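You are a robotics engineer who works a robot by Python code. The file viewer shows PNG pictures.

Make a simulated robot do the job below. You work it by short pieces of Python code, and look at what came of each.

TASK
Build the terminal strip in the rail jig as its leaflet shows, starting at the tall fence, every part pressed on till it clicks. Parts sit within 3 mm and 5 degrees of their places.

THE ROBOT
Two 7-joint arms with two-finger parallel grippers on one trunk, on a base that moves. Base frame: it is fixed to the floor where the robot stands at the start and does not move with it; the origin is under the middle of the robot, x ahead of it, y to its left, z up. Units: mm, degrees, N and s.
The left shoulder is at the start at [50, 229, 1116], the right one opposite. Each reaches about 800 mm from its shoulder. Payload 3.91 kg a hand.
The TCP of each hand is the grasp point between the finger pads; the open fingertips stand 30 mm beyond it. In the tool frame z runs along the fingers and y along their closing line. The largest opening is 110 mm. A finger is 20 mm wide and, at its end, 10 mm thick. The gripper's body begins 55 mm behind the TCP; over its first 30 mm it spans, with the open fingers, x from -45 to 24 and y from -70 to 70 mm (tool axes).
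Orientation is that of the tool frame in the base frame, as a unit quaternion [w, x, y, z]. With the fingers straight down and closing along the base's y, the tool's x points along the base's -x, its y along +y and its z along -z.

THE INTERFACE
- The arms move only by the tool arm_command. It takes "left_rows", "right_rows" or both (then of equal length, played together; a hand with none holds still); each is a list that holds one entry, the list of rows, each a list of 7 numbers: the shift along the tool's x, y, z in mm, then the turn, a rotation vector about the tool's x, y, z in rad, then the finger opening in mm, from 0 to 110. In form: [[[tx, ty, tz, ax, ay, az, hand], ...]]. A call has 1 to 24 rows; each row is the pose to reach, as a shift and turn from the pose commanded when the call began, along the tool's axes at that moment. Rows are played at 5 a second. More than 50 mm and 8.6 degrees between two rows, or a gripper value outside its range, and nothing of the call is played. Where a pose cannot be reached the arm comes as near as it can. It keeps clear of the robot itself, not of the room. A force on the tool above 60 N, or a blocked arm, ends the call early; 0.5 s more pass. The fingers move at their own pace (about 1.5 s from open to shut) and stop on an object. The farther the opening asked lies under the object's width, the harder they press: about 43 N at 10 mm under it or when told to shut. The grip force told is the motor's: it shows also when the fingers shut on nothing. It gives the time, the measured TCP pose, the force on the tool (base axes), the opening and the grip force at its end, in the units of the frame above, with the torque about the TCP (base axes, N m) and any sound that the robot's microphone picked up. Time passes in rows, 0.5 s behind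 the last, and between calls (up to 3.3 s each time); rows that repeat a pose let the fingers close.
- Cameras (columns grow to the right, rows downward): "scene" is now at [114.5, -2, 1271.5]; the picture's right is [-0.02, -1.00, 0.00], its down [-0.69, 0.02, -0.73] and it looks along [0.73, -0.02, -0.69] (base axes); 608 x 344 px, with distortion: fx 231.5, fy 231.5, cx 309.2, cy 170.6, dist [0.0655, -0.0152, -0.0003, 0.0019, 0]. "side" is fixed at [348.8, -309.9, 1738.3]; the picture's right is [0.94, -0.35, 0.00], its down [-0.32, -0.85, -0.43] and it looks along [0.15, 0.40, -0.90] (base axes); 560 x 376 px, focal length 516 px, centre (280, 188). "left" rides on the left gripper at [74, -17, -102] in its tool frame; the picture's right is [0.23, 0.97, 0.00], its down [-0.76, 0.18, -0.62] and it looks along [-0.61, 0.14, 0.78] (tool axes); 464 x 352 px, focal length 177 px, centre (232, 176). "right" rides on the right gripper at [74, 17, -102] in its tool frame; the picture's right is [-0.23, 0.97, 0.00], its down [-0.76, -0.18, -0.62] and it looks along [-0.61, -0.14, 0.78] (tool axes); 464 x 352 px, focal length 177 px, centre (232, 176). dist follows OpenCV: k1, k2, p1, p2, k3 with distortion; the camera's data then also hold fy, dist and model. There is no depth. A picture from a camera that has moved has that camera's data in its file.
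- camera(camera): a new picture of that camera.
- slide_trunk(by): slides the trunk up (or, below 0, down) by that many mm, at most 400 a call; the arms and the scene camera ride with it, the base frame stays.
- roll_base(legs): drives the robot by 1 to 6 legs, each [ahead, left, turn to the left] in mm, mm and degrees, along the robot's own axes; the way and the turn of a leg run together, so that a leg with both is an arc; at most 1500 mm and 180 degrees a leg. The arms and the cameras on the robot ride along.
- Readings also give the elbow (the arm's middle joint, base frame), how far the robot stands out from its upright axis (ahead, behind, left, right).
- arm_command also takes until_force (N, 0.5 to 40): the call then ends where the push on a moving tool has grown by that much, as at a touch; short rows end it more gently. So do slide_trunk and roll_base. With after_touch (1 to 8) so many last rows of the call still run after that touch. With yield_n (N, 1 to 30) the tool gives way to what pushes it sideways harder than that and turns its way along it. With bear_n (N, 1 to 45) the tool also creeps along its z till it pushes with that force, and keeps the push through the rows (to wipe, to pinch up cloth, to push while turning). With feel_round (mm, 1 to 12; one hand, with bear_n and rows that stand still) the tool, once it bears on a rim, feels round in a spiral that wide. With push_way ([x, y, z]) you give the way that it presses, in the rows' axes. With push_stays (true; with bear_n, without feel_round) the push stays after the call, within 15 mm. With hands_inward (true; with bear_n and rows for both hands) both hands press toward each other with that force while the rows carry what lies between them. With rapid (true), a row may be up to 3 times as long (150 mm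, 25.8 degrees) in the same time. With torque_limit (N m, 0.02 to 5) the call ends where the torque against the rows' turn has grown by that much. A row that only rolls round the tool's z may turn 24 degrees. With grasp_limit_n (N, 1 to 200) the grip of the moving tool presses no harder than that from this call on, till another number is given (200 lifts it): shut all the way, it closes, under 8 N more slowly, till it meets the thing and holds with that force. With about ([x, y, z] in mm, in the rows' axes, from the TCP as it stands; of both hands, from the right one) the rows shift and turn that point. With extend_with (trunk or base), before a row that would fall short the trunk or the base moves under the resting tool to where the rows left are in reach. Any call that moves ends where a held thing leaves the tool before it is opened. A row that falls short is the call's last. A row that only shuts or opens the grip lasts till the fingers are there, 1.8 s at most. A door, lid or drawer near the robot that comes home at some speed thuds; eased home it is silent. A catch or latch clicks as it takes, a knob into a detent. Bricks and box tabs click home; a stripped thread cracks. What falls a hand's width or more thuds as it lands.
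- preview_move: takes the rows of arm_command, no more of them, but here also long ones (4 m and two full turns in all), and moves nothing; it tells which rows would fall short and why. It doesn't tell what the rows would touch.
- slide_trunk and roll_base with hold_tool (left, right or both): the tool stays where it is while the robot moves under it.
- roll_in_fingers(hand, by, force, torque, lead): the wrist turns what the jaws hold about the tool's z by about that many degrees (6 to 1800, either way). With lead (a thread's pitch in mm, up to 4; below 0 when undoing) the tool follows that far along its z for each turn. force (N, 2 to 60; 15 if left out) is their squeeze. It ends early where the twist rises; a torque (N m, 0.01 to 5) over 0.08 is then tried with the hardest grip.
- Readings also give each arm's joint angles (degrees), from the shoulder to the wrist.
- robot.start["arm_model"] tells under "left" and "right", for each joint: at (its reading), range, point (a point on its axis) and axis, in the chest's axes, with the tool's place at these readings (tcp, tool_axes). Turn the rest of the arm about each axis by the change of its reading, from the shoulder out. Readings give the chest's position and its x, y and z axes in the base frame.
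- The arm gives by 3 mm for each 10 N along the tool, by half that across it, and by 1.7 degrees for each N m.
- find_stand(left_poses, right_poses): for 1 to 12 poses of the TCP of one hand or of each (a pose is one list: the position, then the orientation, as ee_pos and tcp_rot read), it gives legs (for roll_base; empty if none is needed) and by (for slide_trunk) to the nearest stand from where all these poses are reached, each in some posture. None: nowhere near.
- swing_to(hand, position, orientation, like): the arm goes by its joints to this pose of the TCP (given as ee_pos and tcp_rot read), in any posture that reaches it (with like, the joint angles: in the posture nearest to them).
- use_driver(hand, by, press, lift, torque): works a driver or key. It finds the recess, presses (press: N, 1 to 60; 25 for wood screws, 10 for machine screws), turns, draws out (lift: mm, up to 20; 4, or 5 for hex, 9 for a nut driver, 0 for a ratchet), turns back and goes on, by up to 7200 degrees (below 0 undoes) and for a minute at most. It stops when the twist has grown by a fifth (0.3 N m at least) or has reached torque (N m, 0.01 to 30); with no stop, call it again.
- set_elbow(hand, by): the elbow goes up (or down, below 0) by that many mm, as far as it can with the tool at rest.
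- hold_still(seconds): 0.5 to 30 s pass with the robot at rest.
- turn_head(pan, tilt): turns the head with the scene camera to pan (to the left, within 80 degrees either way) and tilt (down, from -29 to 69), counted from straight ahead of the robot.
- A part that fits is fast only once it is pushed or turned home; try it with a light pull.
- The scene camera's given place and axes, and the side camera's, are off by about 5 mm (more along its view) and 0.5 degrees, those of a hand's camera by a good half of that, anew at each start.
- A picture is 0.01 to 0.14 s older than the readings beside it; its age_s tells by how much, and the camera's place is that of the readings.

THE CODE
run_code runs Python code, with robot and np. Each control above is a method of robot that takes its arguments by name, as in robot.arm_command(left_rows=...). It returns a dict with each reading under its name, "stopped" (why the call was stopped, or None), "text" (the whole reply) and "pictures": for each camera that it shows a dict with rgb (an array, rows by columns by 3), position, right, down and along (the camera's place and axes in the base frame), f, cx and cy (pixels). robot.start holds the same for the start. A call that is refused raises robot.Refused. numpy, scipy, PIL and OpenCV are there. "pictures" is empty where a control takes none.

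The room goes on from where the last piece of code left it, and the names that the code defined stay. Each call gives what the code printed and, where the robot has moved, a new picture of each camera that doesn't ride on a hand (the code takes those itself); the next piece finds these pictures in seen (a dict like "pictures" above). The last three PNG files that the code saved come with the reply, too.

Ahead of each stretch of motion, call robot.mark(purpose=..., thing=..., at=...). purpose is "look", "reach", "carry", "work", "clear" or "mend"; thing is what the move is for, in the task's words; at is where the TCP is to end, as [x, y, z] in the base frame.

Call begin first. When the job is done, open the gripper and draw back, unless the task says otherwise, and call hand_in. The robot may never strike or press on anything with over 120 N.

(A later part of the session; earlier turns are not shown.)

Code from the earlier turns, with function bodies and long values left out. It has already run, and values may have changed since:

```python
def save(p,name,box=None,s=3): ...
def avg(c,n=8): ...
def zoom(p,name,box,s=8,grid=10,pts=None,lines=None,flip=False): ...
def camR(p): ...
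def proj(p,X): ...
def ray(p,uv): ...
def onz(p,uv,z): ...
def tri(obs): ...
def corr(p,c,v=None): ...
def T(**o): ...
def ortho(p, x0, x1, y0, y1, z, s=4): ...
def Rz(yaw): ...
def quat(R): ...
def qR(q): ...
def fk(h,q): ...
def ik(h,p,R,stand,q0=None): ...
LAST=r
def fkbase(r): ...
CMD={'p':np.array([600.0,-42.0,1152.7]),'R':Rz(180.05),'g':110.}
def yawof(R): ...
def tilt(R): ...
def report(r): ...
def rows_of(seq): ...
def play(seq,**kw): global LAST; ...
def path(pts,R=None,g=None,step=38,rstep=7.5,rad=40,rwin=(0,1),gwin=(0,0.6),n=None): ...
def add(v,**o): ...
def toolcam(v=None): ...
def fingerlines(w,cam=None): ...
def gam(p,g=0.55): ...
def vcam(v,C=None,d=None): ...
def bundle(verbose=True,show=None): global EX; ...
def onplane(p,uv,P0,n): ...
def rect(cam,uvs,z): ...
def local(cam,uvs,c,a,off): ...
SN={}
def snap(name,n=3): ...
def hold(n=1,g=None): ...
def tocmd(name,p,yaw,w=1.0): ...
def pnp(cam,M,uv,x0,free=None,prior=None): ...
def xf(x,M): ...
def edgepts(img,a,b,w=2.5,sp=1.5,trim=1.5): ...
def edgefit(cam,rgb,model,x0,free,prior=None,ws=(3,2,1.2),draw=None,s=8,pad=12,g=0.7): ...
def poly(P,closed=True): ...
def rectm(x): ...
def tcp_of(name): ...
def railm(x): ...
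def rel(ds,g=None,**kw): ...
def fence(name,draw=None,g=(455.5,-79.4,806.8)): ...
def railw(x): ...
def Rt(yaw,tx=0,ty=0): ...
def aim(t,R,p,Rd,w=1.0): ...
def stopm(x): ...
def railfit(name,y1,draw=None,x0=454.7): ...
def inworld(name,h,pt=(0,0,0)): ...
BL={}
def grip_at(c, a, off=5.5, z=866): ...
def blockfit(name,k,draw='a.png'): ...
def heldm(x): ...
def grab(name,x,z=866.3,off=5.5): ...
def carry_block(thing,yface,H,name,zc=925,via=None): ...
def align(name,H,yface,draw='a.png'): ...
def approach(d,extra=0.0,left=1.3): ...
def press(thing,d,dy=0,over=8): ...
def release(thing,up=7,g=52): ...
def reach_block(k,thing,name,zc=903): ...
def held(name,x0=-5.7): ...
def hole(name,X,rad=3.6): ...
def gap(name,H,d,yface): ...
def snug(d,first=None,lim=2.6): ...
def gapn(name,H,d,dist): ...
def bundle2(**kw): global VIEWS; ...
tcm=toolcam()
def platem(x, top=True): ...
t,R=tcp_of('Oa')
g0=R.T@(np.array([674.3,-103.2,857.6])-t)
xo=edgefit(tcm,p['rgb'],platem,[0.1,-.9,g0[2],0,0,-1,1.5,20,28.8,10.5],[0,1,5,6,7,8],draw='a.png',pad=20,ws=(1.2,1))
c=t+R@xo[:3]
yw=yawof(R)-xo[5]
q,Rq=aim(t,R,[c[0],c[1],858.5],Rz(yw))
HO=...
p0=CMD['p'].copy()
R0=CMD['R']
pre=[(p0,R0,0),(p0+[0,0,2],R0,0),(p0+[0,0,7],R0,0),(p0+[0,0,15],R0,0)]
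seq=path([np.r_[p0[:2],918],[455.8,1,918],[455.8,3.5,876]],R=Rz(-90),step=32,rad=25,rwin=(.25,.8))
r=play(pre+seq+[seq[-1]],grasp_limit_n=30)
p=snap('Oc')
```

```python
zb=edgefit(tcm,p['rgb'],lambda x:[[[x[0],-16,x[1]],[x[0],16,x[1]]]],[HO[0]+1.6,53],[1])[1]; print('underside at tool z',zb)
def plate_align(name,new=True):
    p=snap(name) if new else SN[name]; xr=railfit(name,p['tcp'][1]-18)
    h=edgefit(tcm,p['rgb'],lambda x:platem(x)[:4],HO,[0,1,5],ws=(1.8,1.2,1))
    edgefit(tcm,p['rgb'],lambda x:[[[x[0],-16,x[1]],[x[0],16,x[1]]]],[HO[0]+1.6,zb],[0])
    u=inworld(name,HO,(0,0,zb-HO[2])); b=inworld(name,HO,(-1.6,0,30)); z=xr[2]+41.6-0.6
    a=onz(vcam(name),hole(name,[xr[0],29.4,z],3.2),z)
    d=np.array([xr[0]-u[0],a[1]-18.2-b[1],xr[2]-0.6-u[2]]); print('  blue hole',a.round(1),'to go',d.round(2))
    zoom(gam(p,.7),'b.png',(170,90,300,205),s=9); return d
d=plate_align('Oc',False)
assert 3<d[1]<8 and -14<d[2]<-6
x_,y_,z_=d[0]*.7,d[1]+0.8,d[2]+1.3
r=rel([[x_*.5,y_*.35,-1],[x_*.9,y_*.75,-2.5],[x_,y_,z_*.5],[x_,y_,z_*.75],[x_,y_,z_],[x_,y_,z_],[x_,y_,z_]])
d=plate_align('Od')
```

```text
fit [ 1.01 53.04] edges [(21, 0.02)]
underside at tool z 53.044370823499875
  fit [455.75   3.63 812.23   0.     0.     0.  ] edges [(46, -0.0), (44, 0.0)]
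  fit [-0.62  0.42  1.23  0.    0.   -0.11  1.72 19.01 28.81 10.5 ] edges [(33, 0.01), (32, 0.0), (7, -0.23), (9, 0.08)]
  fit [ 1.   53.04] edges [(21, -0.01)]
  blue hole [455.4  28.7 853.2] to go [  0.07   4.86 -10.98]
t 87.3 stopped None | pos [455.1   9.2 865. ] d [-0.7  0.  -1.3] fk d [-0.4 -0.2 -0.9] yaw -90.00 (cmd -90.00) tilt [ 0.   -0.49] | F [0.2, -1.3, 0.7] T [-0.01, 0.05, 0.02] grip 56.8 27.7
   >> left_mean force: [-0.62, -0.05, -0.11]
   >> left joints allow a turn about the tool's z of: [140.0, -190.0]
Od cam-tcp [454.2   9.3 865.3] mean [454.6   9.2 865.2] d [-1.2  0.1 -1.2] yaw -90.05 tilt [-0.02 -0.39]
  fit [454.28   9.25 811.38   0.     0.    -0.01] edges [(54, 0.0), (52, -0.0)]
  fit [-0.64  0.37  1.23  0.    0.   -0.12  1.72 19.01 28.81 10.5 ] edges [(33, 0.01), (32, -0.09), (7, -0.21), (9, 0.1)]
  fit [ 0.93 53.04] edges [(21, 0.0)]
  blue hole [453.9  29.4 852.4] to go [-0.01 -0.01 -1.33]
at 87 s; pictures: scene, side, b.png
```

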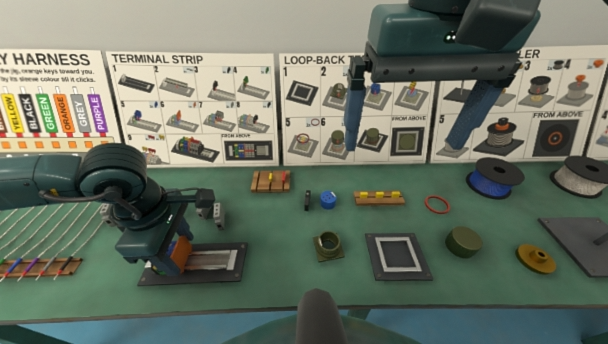

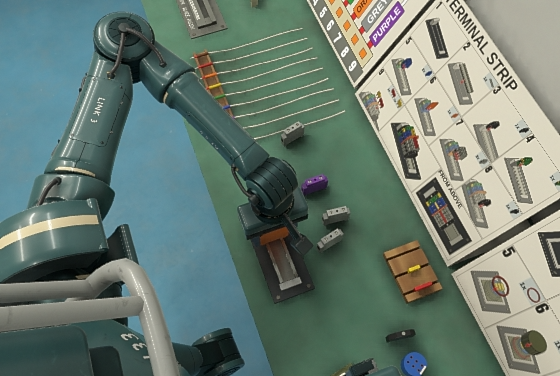

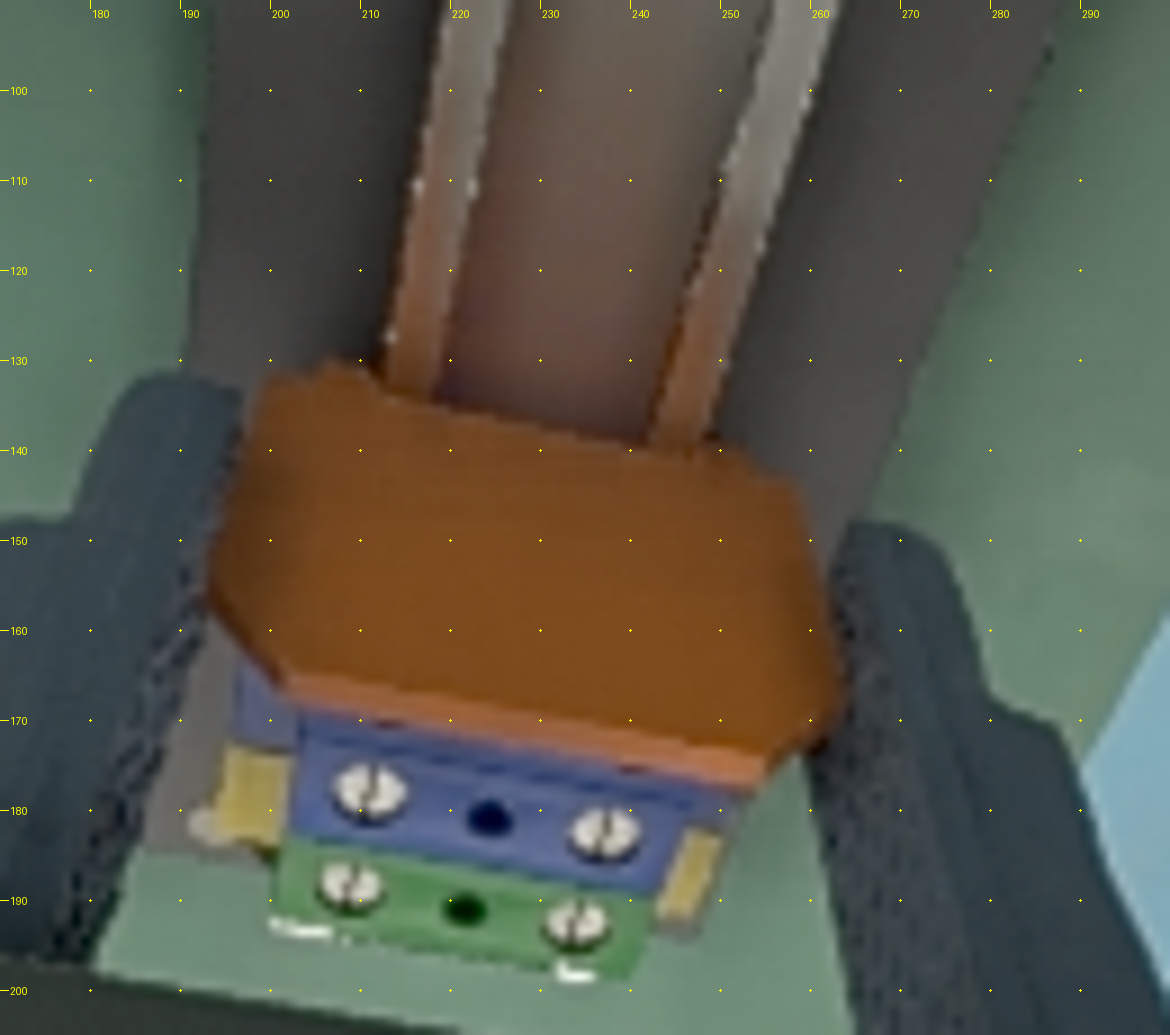

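```python
snug(d,0.8,lim=1.8)
d=plate_align('Oe')
fy=LAST['left_mean force'][1]
if fy<-1:
    d[2]=min(d[2],-0.5)
    r=press("orange partition plate",d,np.clip((fy+3.0)/6,-.4,.4))
    d=plate_align('Of')
```

```text
t 88.0 stopped None | pos [455.1   9.6 865.1] d [-0.7 -0.4 -0.7] fk d [-1.  -0.8 -0.9] yaw -90.00 (cmd -90.00) tilt [ 0.   -0.49] | F [0.1, -1.8, -0.2] T [-0.07, 0.0, 0.02] grip 56.8 27.9
   >> left_mean force: [-0.37, -2.0, 0.08]
   >> left joints allow a turn about the tool's z of: [140.0, -190.0]
Oe cam-tcp [454.8  10.3 866.1] mean [455.    9.9 865.6] d [-0.9 -0.  -0.2] yaw -90.00 tilt [-0.08 -0.47]
  fit [454.55   9.94 811.94   0.     0.     0.02] edges [(55, -0.0), (53, -0.0)]
  fit [-0.64  0.48  1.23  0.    0.   -0.06  1.72 19.01 28.81 10.5 ] edges [(33, 0.08), (32, -0.1), (6, -0.16), (9, 0.08)]
  fit [ 0.93 53.04] edges [(21, 0.0)]
  blue hole [454.3  29.6 852.9] to go [-0.01 -0.42 -1.19]
t 89.7 stopped None | pos [454.7   9.9 863.4] d [-0.7 -0.2  6.8] fk d [-0.2 -1.7  6.7] yaw -90.00 (cmd -90.00) tilt [ 0.08 -0.57] | F [-2.6, -3.0, 15.8] T [-0.01, 0.15, 0.04] grip 56.8 28.0
   >> left_mean force: [-2.25, -3.22, 17.51]
   >> left joints allow a turn about the tool's z of: [140.0, -190.0]
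   >> heard: snap
Of cam-tcp [454.4   9.4 863.2] mean [454.5   9.6 863.3] d [-0.9 -0.5  6.7] yaw -90.03 tilt [ 0.04 -0.46]
  fit [454.51   9.64 811.55   0.     0.     0.04] edges [(55, -0.0), (53, 0.0)]
  fit [-0.62  0.35  1.23  0.    0.   -0.09  1.72 19.01 28.81 10.5 ] edges [(33, 0.0), (32, -0.0), (7, -0.13), (9, -0.03)]
  fit [ 0.88 53.04] edges [(21, -0.01)]
  blue hole [454.3  30.  852.5] to go [0.27 0.25 0.67]
at 90 s; pictures: scene, side, b.png
```

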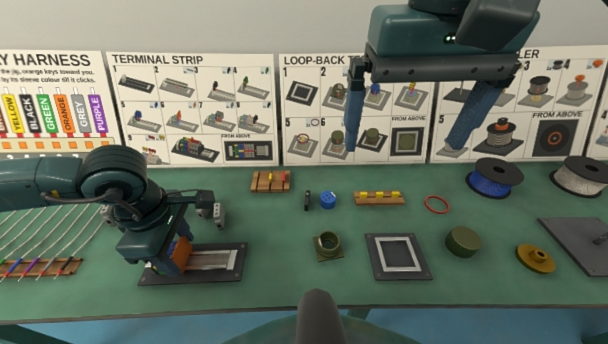

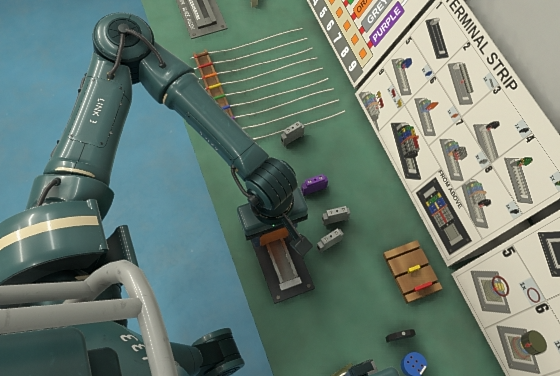

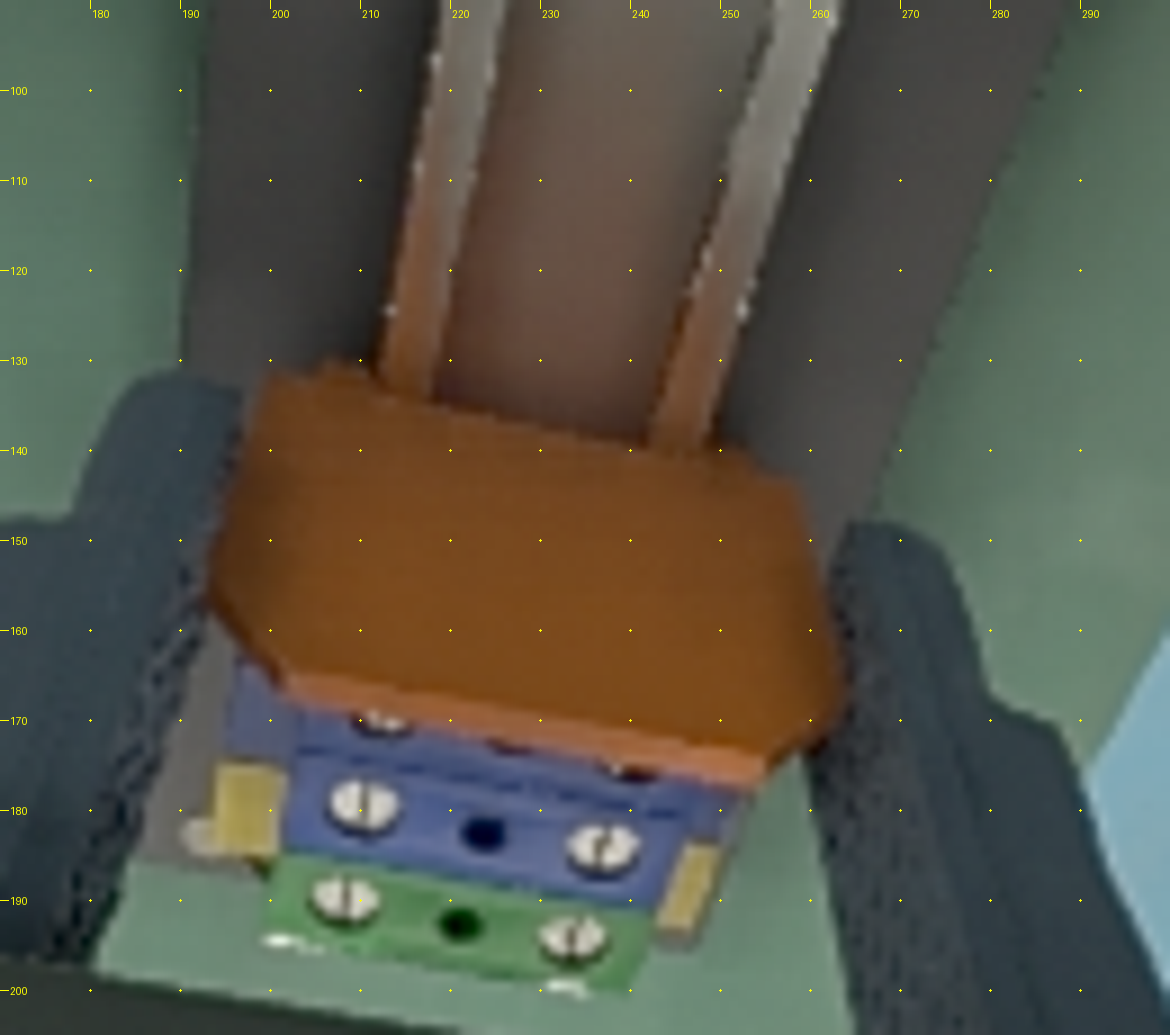

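```python
def reach_block(k,thing,name,zc=912):
    q,Rq=grip_at(*BL[k],off=6.0,z=888)
    robot.mark(purpose="reach",thing=thing,at=[float(q[0]),float(q[1]),866])
    seq=path([np.r_[CMD['p'][:2]+[0,-2],zc],np.r_[q[:2],zc-4],q],R=Rq,g=52,step=34,rad=20,rwin=(.3,.9),gwin=(.45,.85))
    r=play(seq+[seq[-1]])
    p=snap(name); save(gam(p,.8),'c.png',s=3)
    return blockfit(name,k)
r=release("orange partition plate",up=6.5,g=70)
x=reach_block('g3',"first grey terminal block",'G3a')
assert np.linalg.norm(x[:2]-BL['g3'][0])<2.5 and abs(x[5]-BL['g3'][1])<2
r=grab('G3a',x,off=6.2)
HB=held('G3b')
```

```text
t 90.6 stopped None | pos [455.2  10.4 862.2] d [-0.5  0.8 -0.9] fk d [-0.3  0.5 -0.7] yaw -90.00 (cmd -90.00) tilt [-0.08 -0.08] | F [-0.3, 0.9, -0.3] T [-0.01, -0.01, -0.01] grip 70.0 0.1
   >> left joints allow a turn about the tool's z of: [140.0, -190.0]
t 92.4 stopped None | pos [553.2 -39.6 888. ] d [-0.7 -0.9  0. ] fk d [-0.8  0.9 -0.7] yaw -77.50 (cmd -77.48) tilt [-0.09  0.07] | F [0.1, -1.0, -0.1] T [0.0, -0.04, 0.01] grip 52.7 0.0
   >> left joints allow a turn about the tool's z of: [150.0, -190.0]
G3a cam-tcp [553.1 -38.5 887.2] mean [553.2 -39.1 887.6] d [-0.7 -0.3 -0.4] yaw -77.50 tilt [-0.12  0.08]
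  fit [551.4  -33.28 844.3    0.     0.    12.07  37.6   12.  ] edges [(24, -0.11), (6, -0.06), (26, -0.09), (6, 0.26)]
t 94.8 stopped None | pos [552.8 -40.7 865.6] d [-0.6 -1.7 -1.1] fk d [-0.5  1.1 -1.1] yaw -77.98 (cmd -77.91) tilt [ 0.02 -0.16] | F [-0.4, -0.1, 0.1] T [0.02, -0.01, 0.01] grip 37.6 8.4
   >> left_mean force: [0.19, -0.11, -0.11]
   >> left joints allow a turn about the tool's z of: [150.0, -190.0]
G3b cam-tcp [553.1 -38.2 865. ] mean [553.  -39.5 865.3] d [-0.4 -0.4 -1.4] yaw -77.99 tilt [-0.03 -0.17]
  fit [-5.81  0.25 21.02  0.    0.   -0.3   6.   18.8  41.3 ] edges [(6, 0.1), (27, 0.09), (7, 0.2), (29, 0.1), (20, 0.0)]
at 95 s; pictures: scene, side, c.png, a.png, b.png
```

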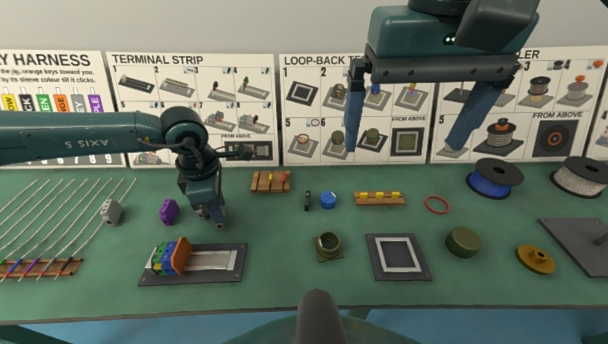

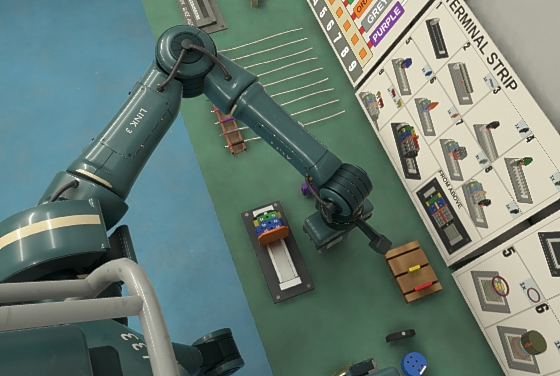

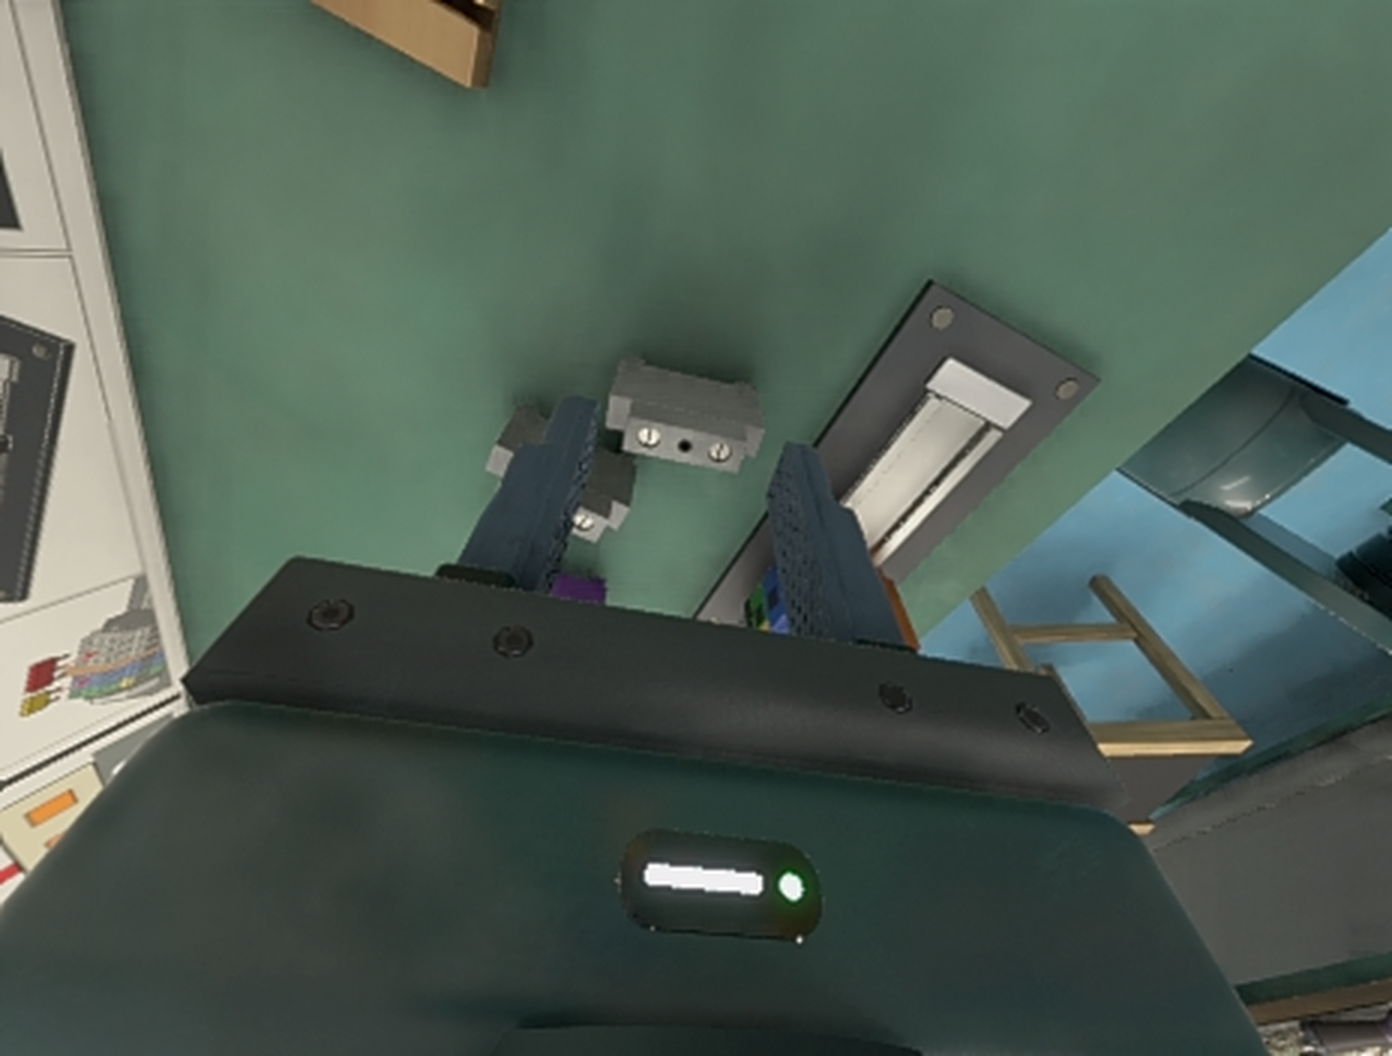

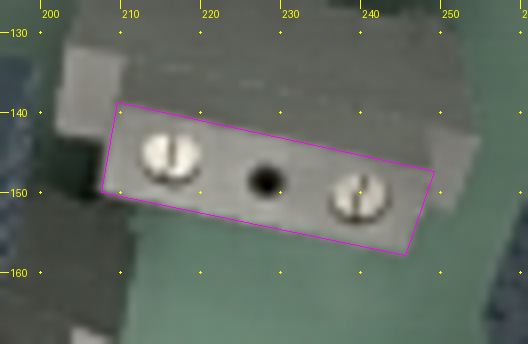

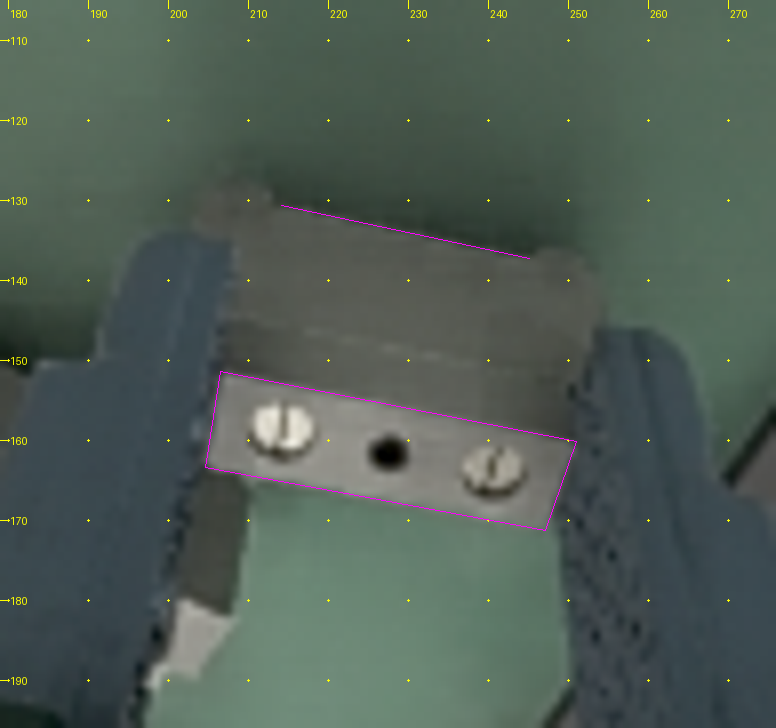

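```python
def carry_block(thing,yface,H,name,zc=925,via=None):
    ty=yface-6+H[0]
    robot.mark(purpose="carry",thing=thing,at=[454.8,float(ty),float(810.8+41.6+H[2])])
    p0=CMD['p']; hov=np.array([455.7,ty-4.5,821+41.6+H[2]])
    seq=hold(1)+path([np.r_[p0[:2],zc]]+(via or [])+[np.r_[hov[:2]+[0,-3],zc],hov],R=Rt(-90,0,.15),step=30,rad=22,rwin=(.25,.8))
    r=play(seq+[seq[-1]],grasp_limit_n=32)
    return align(name,H,yface)
def gapo(name,H,d,n,h=6):
    top=inworld(name,H); z=top[2]+d[2]-0.6+10.2+(0 if h==6 else 8.9)
    m=lambda x:[xf(x,s) for s in ([[-15,-1.7,0],[15,-1.7,0]],[[-15,1.7,0],[15,1.7,0]])]
    x=edgefit(vcam(name),SN[name]['rgb'],m,[454.5,9.8,z,0,0,0],[1],ws=(1.6,1.2,1),draw='b.png',pad=30)
    g=x[1]-1.55-n*12.1-inworld(name,H,(-h,0,15))[1]; print('  gap %.2f'%g); return g
d=carry_block("first grey terminal block",8.2,HB,'G3c',zc=900)
gp=gapo('G3c',HB,d,0)
```

```text
t 96.7 stopped None | pos [453.4 -10.9 884.1] d [-2.3 -2.8  0.5] fk d [-2.3 -1.2  0.3] yaw -90.16 (cmd -90.00) tilt [-0.24  0.08] | F [0.0, -0.5, -0.9] T [0.02, 0.02, -0.01] grip 37.5 25.1
   >> left joints allow a turn about the tool's z of: [150.0, -190.0]
G3c cam-tcp [453.3  -8.9 883.8] mean [453.3  -9.9 884. ] d [-2.4 -1.8  0.3] yaw -90.10 tilt [-0.29  0.12]
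  fit [454.2   -9.9  811.35   0.     0.    -0.12] edges [(31, -0.0), (30, -0.0)]
  fit [-5.94  0.25 21.02  0.    0.   -0.25  6.   18.8  41.52] edges [(6, 0.15), (27, 0.01), (7, 0.2), (29, 0.09), (20, -0.01)]
  to go [  1.42   6.19 -10.  ] yaw err 0.02
  fit [454.5    8.88 862.55   0.     0.     0.  ] edges [(21, 0.09), (21, -0.11)]
  gap 5.34
at 97 s; pictures: scene, side, a.png, b.png
```

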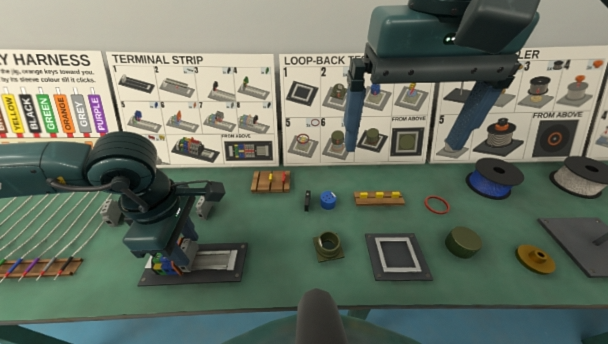

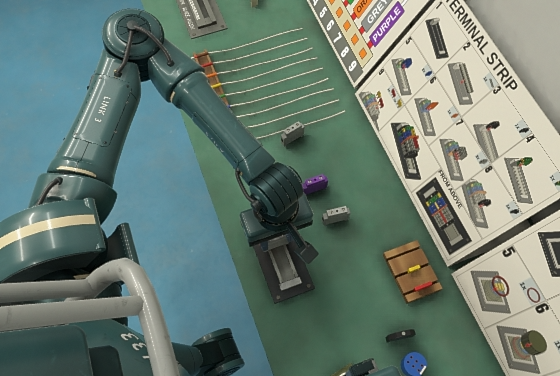

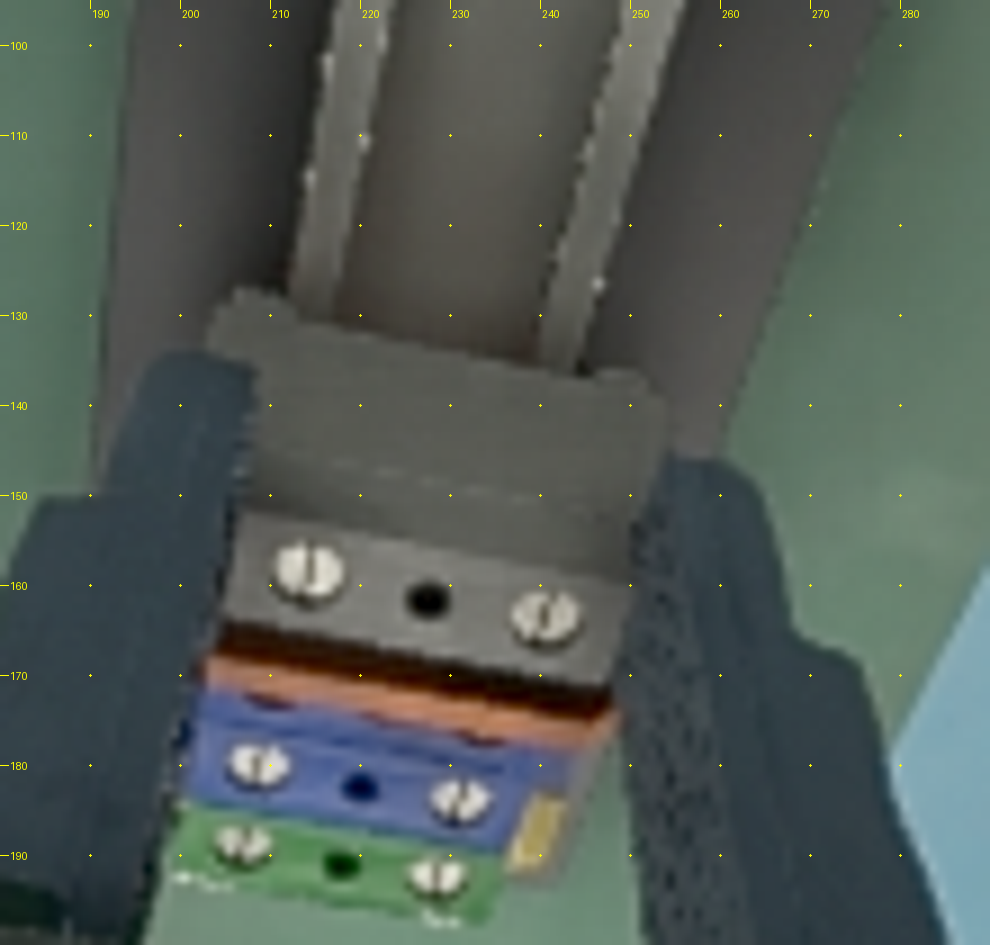

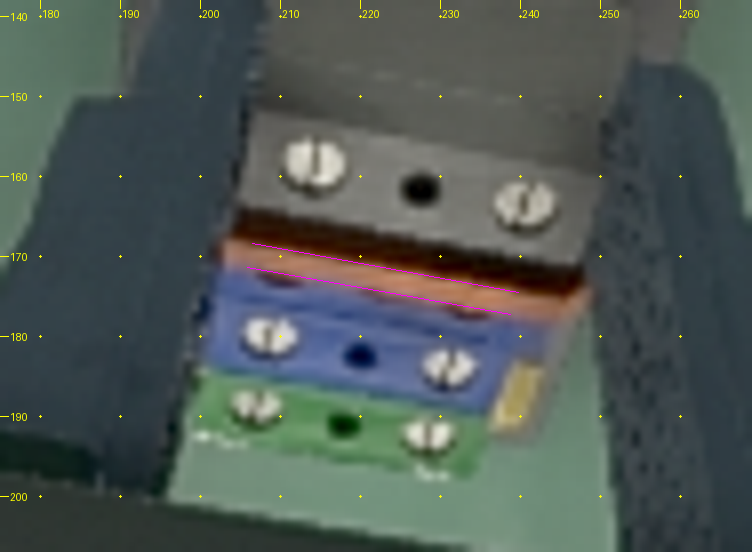

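```python
def approach2(d,gp,extra=1.0):
    x_=0.5*d[0]+0.5*(455.9-CMD['p'][0]); y_=gp+extra; z_=d[2]+1.0
    return rel([[x_*.6,y_*.35,-.8],[x_,y_*.75,-2],[x_,y_,z_*.45],[x_,y_,z_*.75],[x_,y_,z_],[x_,y_,z_],[x_,y_,z_]])
r=approach2(d,gp)
d=align('G3d',HB,8.2); gp=gapo('G3d',HB,d,0)
```

```text
t 98.2 stopped None | pos [456.4  -3.8 879.4] d [-0.1 -2.   4.8] fk d [ 0.1 -2.6  4.9] yaw -90.16 (cmd -90.00) tilt [-0.16 -0.32] | F [-0.4, -5.9, 11.1] T [-0.09, 0.06, 0.09] grip 37.5 24.4
   >> left_mean force: [-1.3, -5.99, 10.77]
   >> left joints allow a turn about the tool's z of: [150.0, -190.0]
G3d cam-tcp [456.5  -4.  879.8] mean [456.4  -3.9 879.6] d [-0.1 -2.1  5. ] yaw -90.07 tilt [-0.17 -0.3 ]
  fit [455.1   -3.89 811.61   0.     0.     0.03] edges [(37, 0.0), (36, -0.0)]
  fit [-5.85  0.25 21.02  0.    0.   -0.29  6.   18.8  41.28] edges [(6, 0.2), (25, 0.16), (7, 0.39), (29, 0.12), (20, 0.01)]
  to go [-0.9   0.52 -5.35] yaw err -0.10
  fit [454.5    9.43 862.81   0.     0.     0.  ] edges [(22, -0.0), (22, -0.0)]
  gap 0.14
at 98 s; pictures: scene, side, a.png, b.png
```

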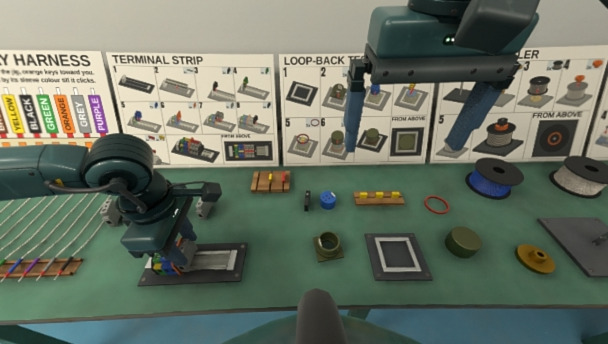

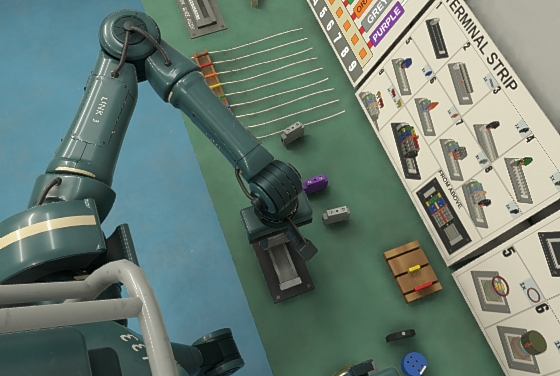

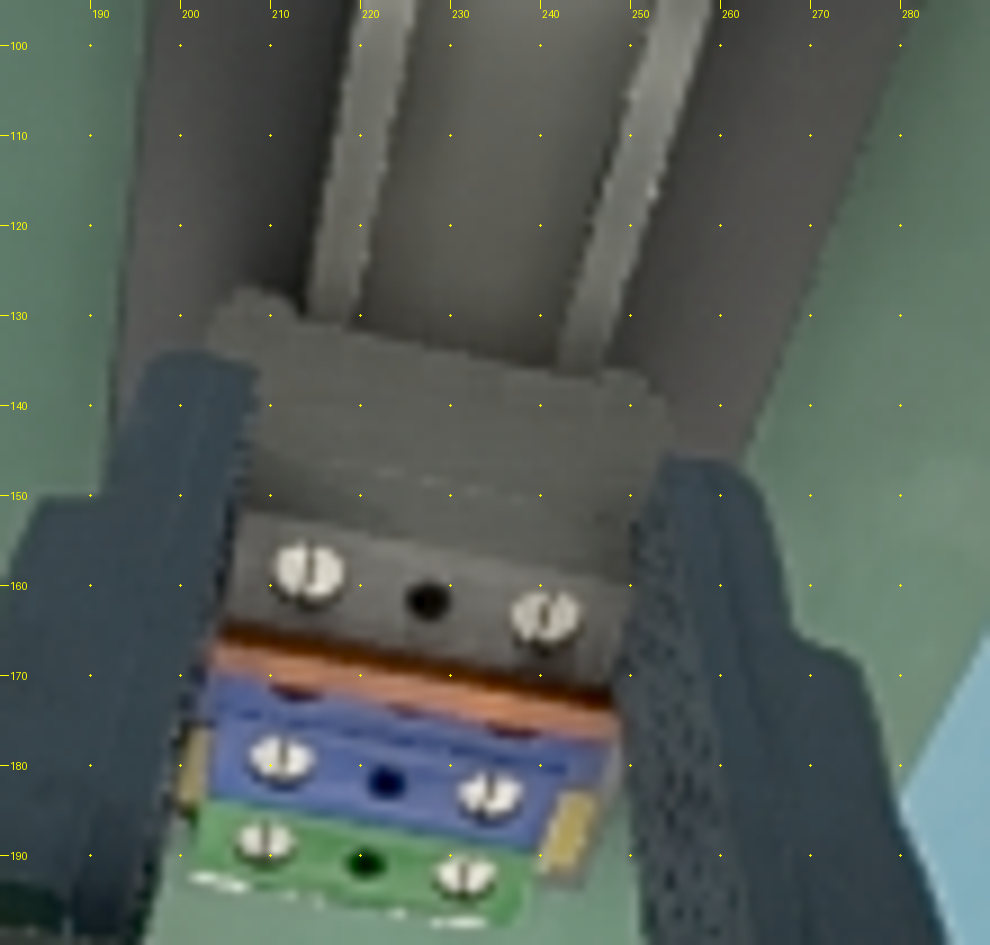

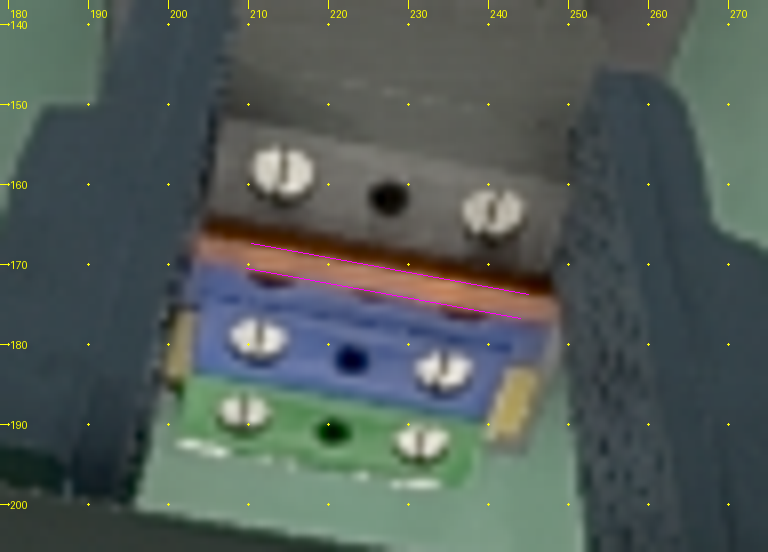

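```python
r=rel([[-.3,-.4,2.5],[-.8,-.6,4.0],[-1.0,-.6,4.0],[-1.0,-.6,3],[-1.0,-.6,1.5],[-1.0,-.6,.5],[-1.0,-.6,.5],[-1.0,-.6,.5]])
d=align('G3e',HB,8.2); gp=gapo('G3e',HB,d,0)
```

```text
t 99.9 stopped None | pos [456.1  -3.8 879.4] d [ 0.6 -1.4  4.3] fk d [ 0.6 -2.1  4.3] yaw -90.00 (cmd -90.00) tilt [ 0.   -0.16] | F [0.7, -5.6, 10.9] T [-0.1, 0.07, 0.03] grip 37.5 24.6
   >> left_mean force: [0.48, -5.89, 10.87]
   >> left joints allow a turn about the tool's z of: [150.0, -190.0]
G3e cam-tcp [455.3  -3.8 878.5] mean [455.7  -3.8 879. ] d [ 0.2 -1.5  3.8] yaw -90.07 tilt [-0.   -0.19]
  fit [454.56  -3.82 810.88   0.     0.     0.04] edges [(37, -0.09), (36, 0.0)]
  fit [-5.86  0.25 21.02  0.    0.   -0.33  6.   18.8  41.37] edges [(6, 0.25), (25, 0.14), (7, 0.3), (29, 0.1), (20, 0.02)]
  to go [-0.88  0.36 -5.44] yaw err -0.10
  fit [454.5    9.62 862.08   0.     0.     0.  ] edges [(22, 0.05), (22, -0.0)]
  gap 0.19
at 100 s; pictures: scene, side, a.png, b.png
```

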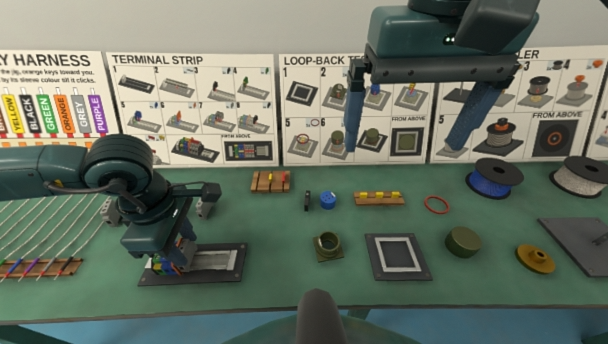

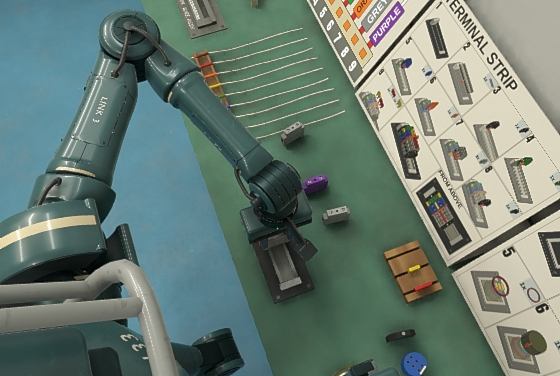

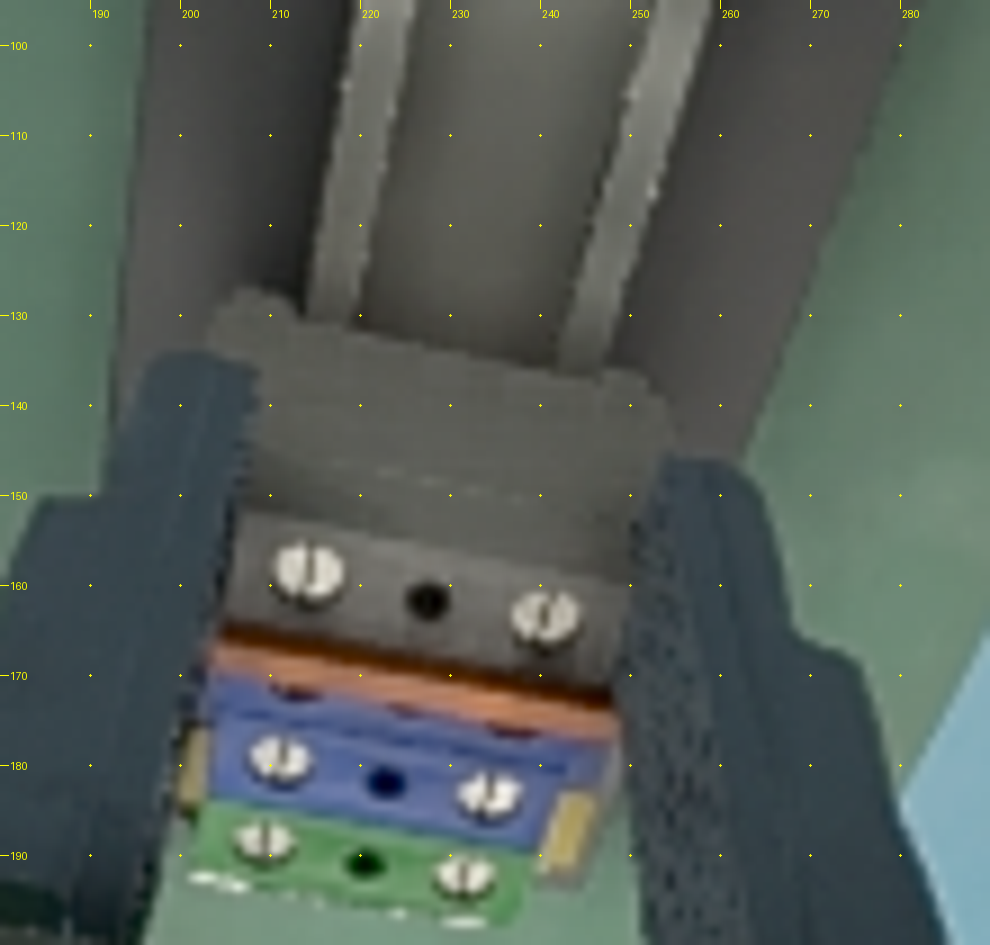

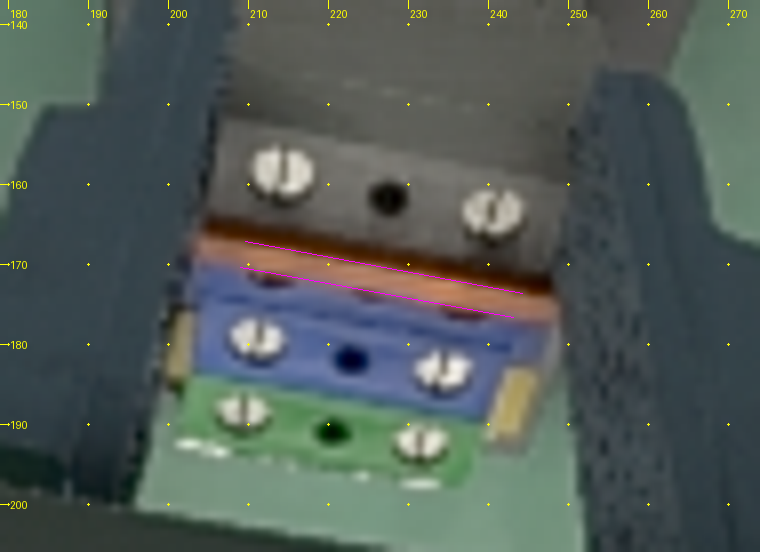

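```python
robot.mark(purpose="mend",thing="first grey terminal block",at=[454.8,-4,874])
r=rel([[0,-.7,2.5],[-.3,-1.5,4.6],[-.8,-1.7,5.0],[-.8,-1.7,5.0],[-.8,-1.7,5.0]])
d=align('G3f',HB,8.2); gp=gapo('G3f',HB,d,0)
```

```text
t 101.0 stopped None | pos [454.2  -5.  879.9] d [-0.5 -0.9 -0.2] fk d [-0.3 -1.   1. ] yaw -90.00 (cmd -90.00) tilt [-0.08 -0.08] | F [-0.4, -2.4, 0.1] T [-0.15, -0.08, 0.0] grip 37.5 24.1
   >> left_mean force: [0.89, -2.64, -0.77]
   >> left joints allow a turn about the tool's z of: [150.0, -190.0]
G3f cam-tcp [456.3  -3.7 880.8] mean [455.2  -4.4 880.4] d [ 0.5 -0.3  0.2] yaw -90.08 tilt [-0.08 -0.12]
  fit [455.37  -4.36 811.94   0.     0.    -0.03] edges [(36, 0.0), (35, -0.0)]
  fit [-5.86  0.25 21.02  0.    0.   -0.35  6.   18.8  41.33] edges [(6, 0.2), (25, 0.17), (7, 0.3), (29, 0.09), (20, 0.02)]
  to go [ 0.46  0.84 -5.79] yaw err -0.05
  fit [454.5    9.22 863.14   0.     0.     0.  ] edges [(22, 0.05), (22, -0.1)]
  gap 0.29
at 101 s; pictures: scene, side, a.png, b.png
```

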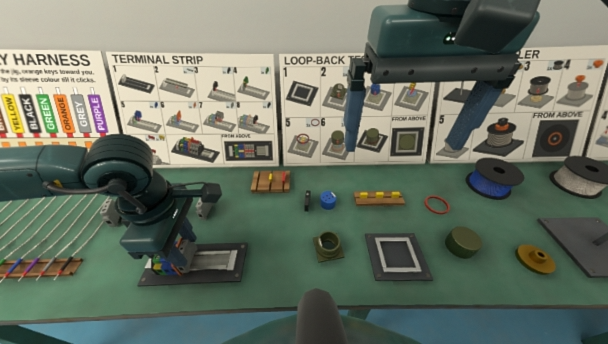

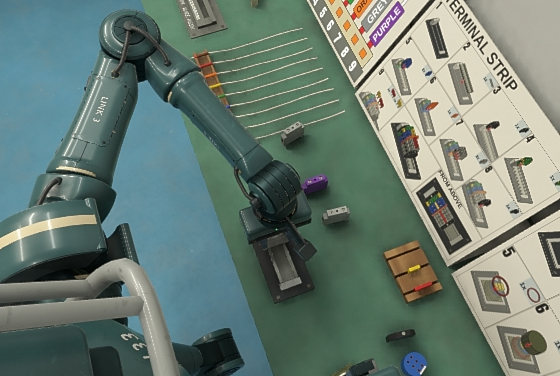

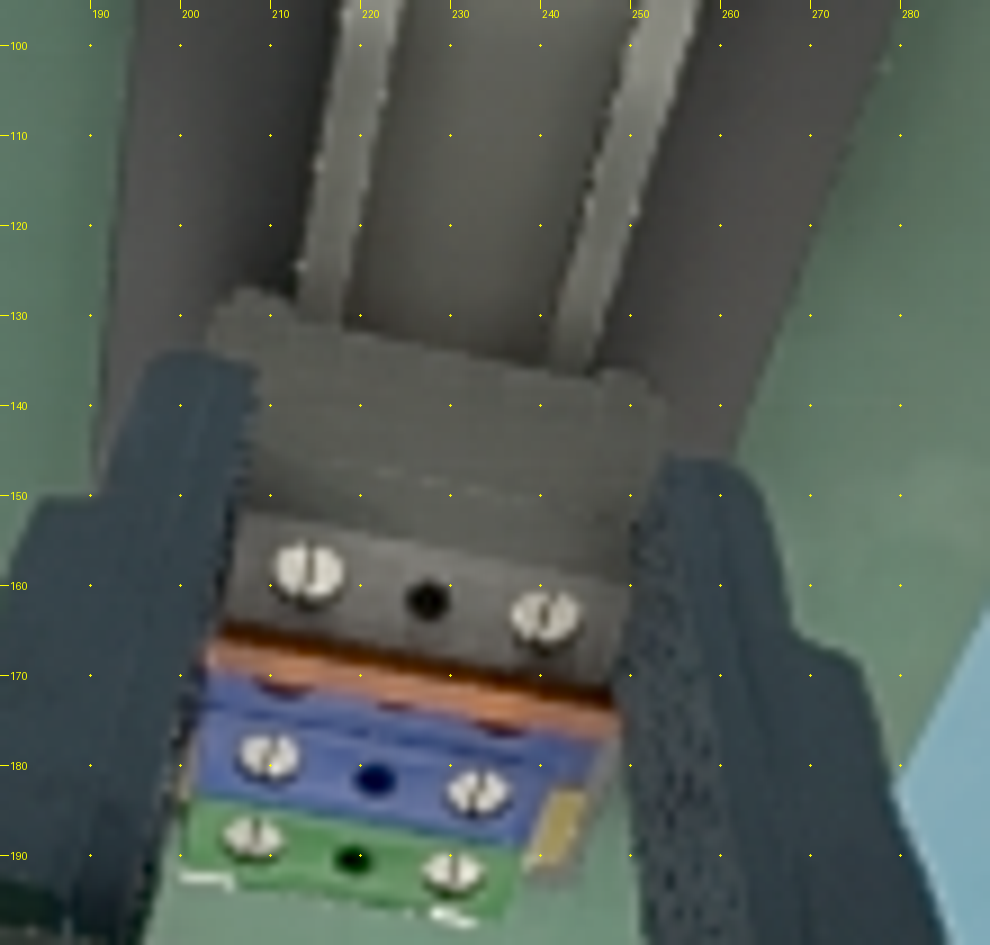

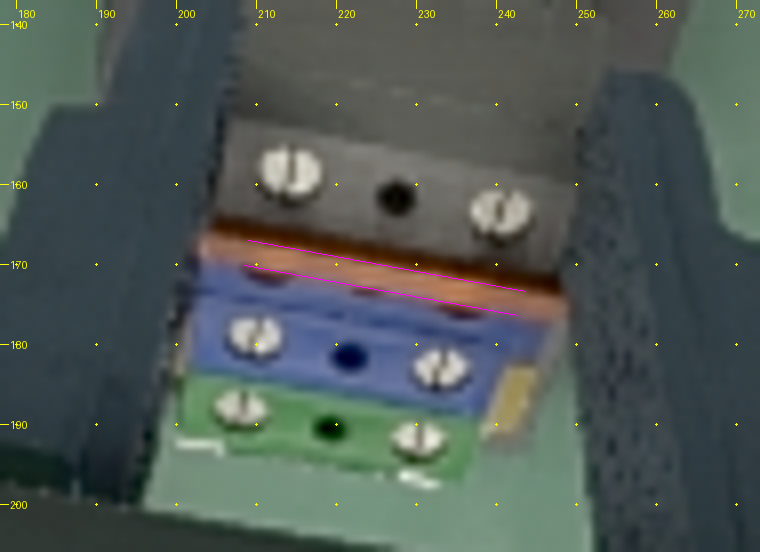

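```python
robot.mark(purpose="carry",thing="first grey terminal block",at=[454.8,-4,874])
r=rel([[.15,-.1,-1],[.25,-.1,-2.5],[.3,-.1,-4],[.3,-.1,-5],[.3,-.1,-5],[.3,-.1,-5]])
d=align('G3g',HB,8.2); gp=gapo('G3g',HB,d,0)
fy=LAST['left_mean force'][1]
if d[2]>-3.5 and fy<-1:
    r=press("first grey terminal block",d,np.clip((fy+3.0)/6,-.4,.4))
    d=align('G3h',HB,8.2); gp=gapo('G3h',HB,d,0)
```

```text
t 102.3 stopped None | pos [454.2  -5.3 879.5] d [-0.8 -1.1  4.4] fk d [-0.4 -1.1  5.7] yaw -90.16 (cmd -90.00) tilt [-0.08  0.08] | F [-1.3, -1.6, 12.3] T [0.05, 0.03, -0.01] grip 37.5 24.5
   >> left_mean force: [-0.12, -1.28, 10.87]
   >> left joints allow a turn about the tool's z of: [150.0, -190.0]
G3g cam-tcp [454.2  -4.1 880.1] mean [454.2  -4.7 879.8] d [-0.8 -0.5  4.7] yaw -90.17 tilt [-0.15  0.1 ]
  fit [454.16  -4.71 811.68   0.     0.    -0.05] edges [(36, -0.0), (35, -0.0)]
  fit [-5.84  0.25 21.02  0.    0.   -0.35  6.   18.8  41.31] edges [(6, 0.15), (26, 0.1), (7, 0.3), (29, 0.1), (20, -0.0)]
  to go [ 0.38  1.02 -5.52] yaw err -0.12
  fit [454.5    9.15 862.88   0.     0.     0.  ] edges [(22, 0.1), (22, -0.0)]
  gap 0.44
at 102 s; pictures: scene, side, a.png, b.png
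```

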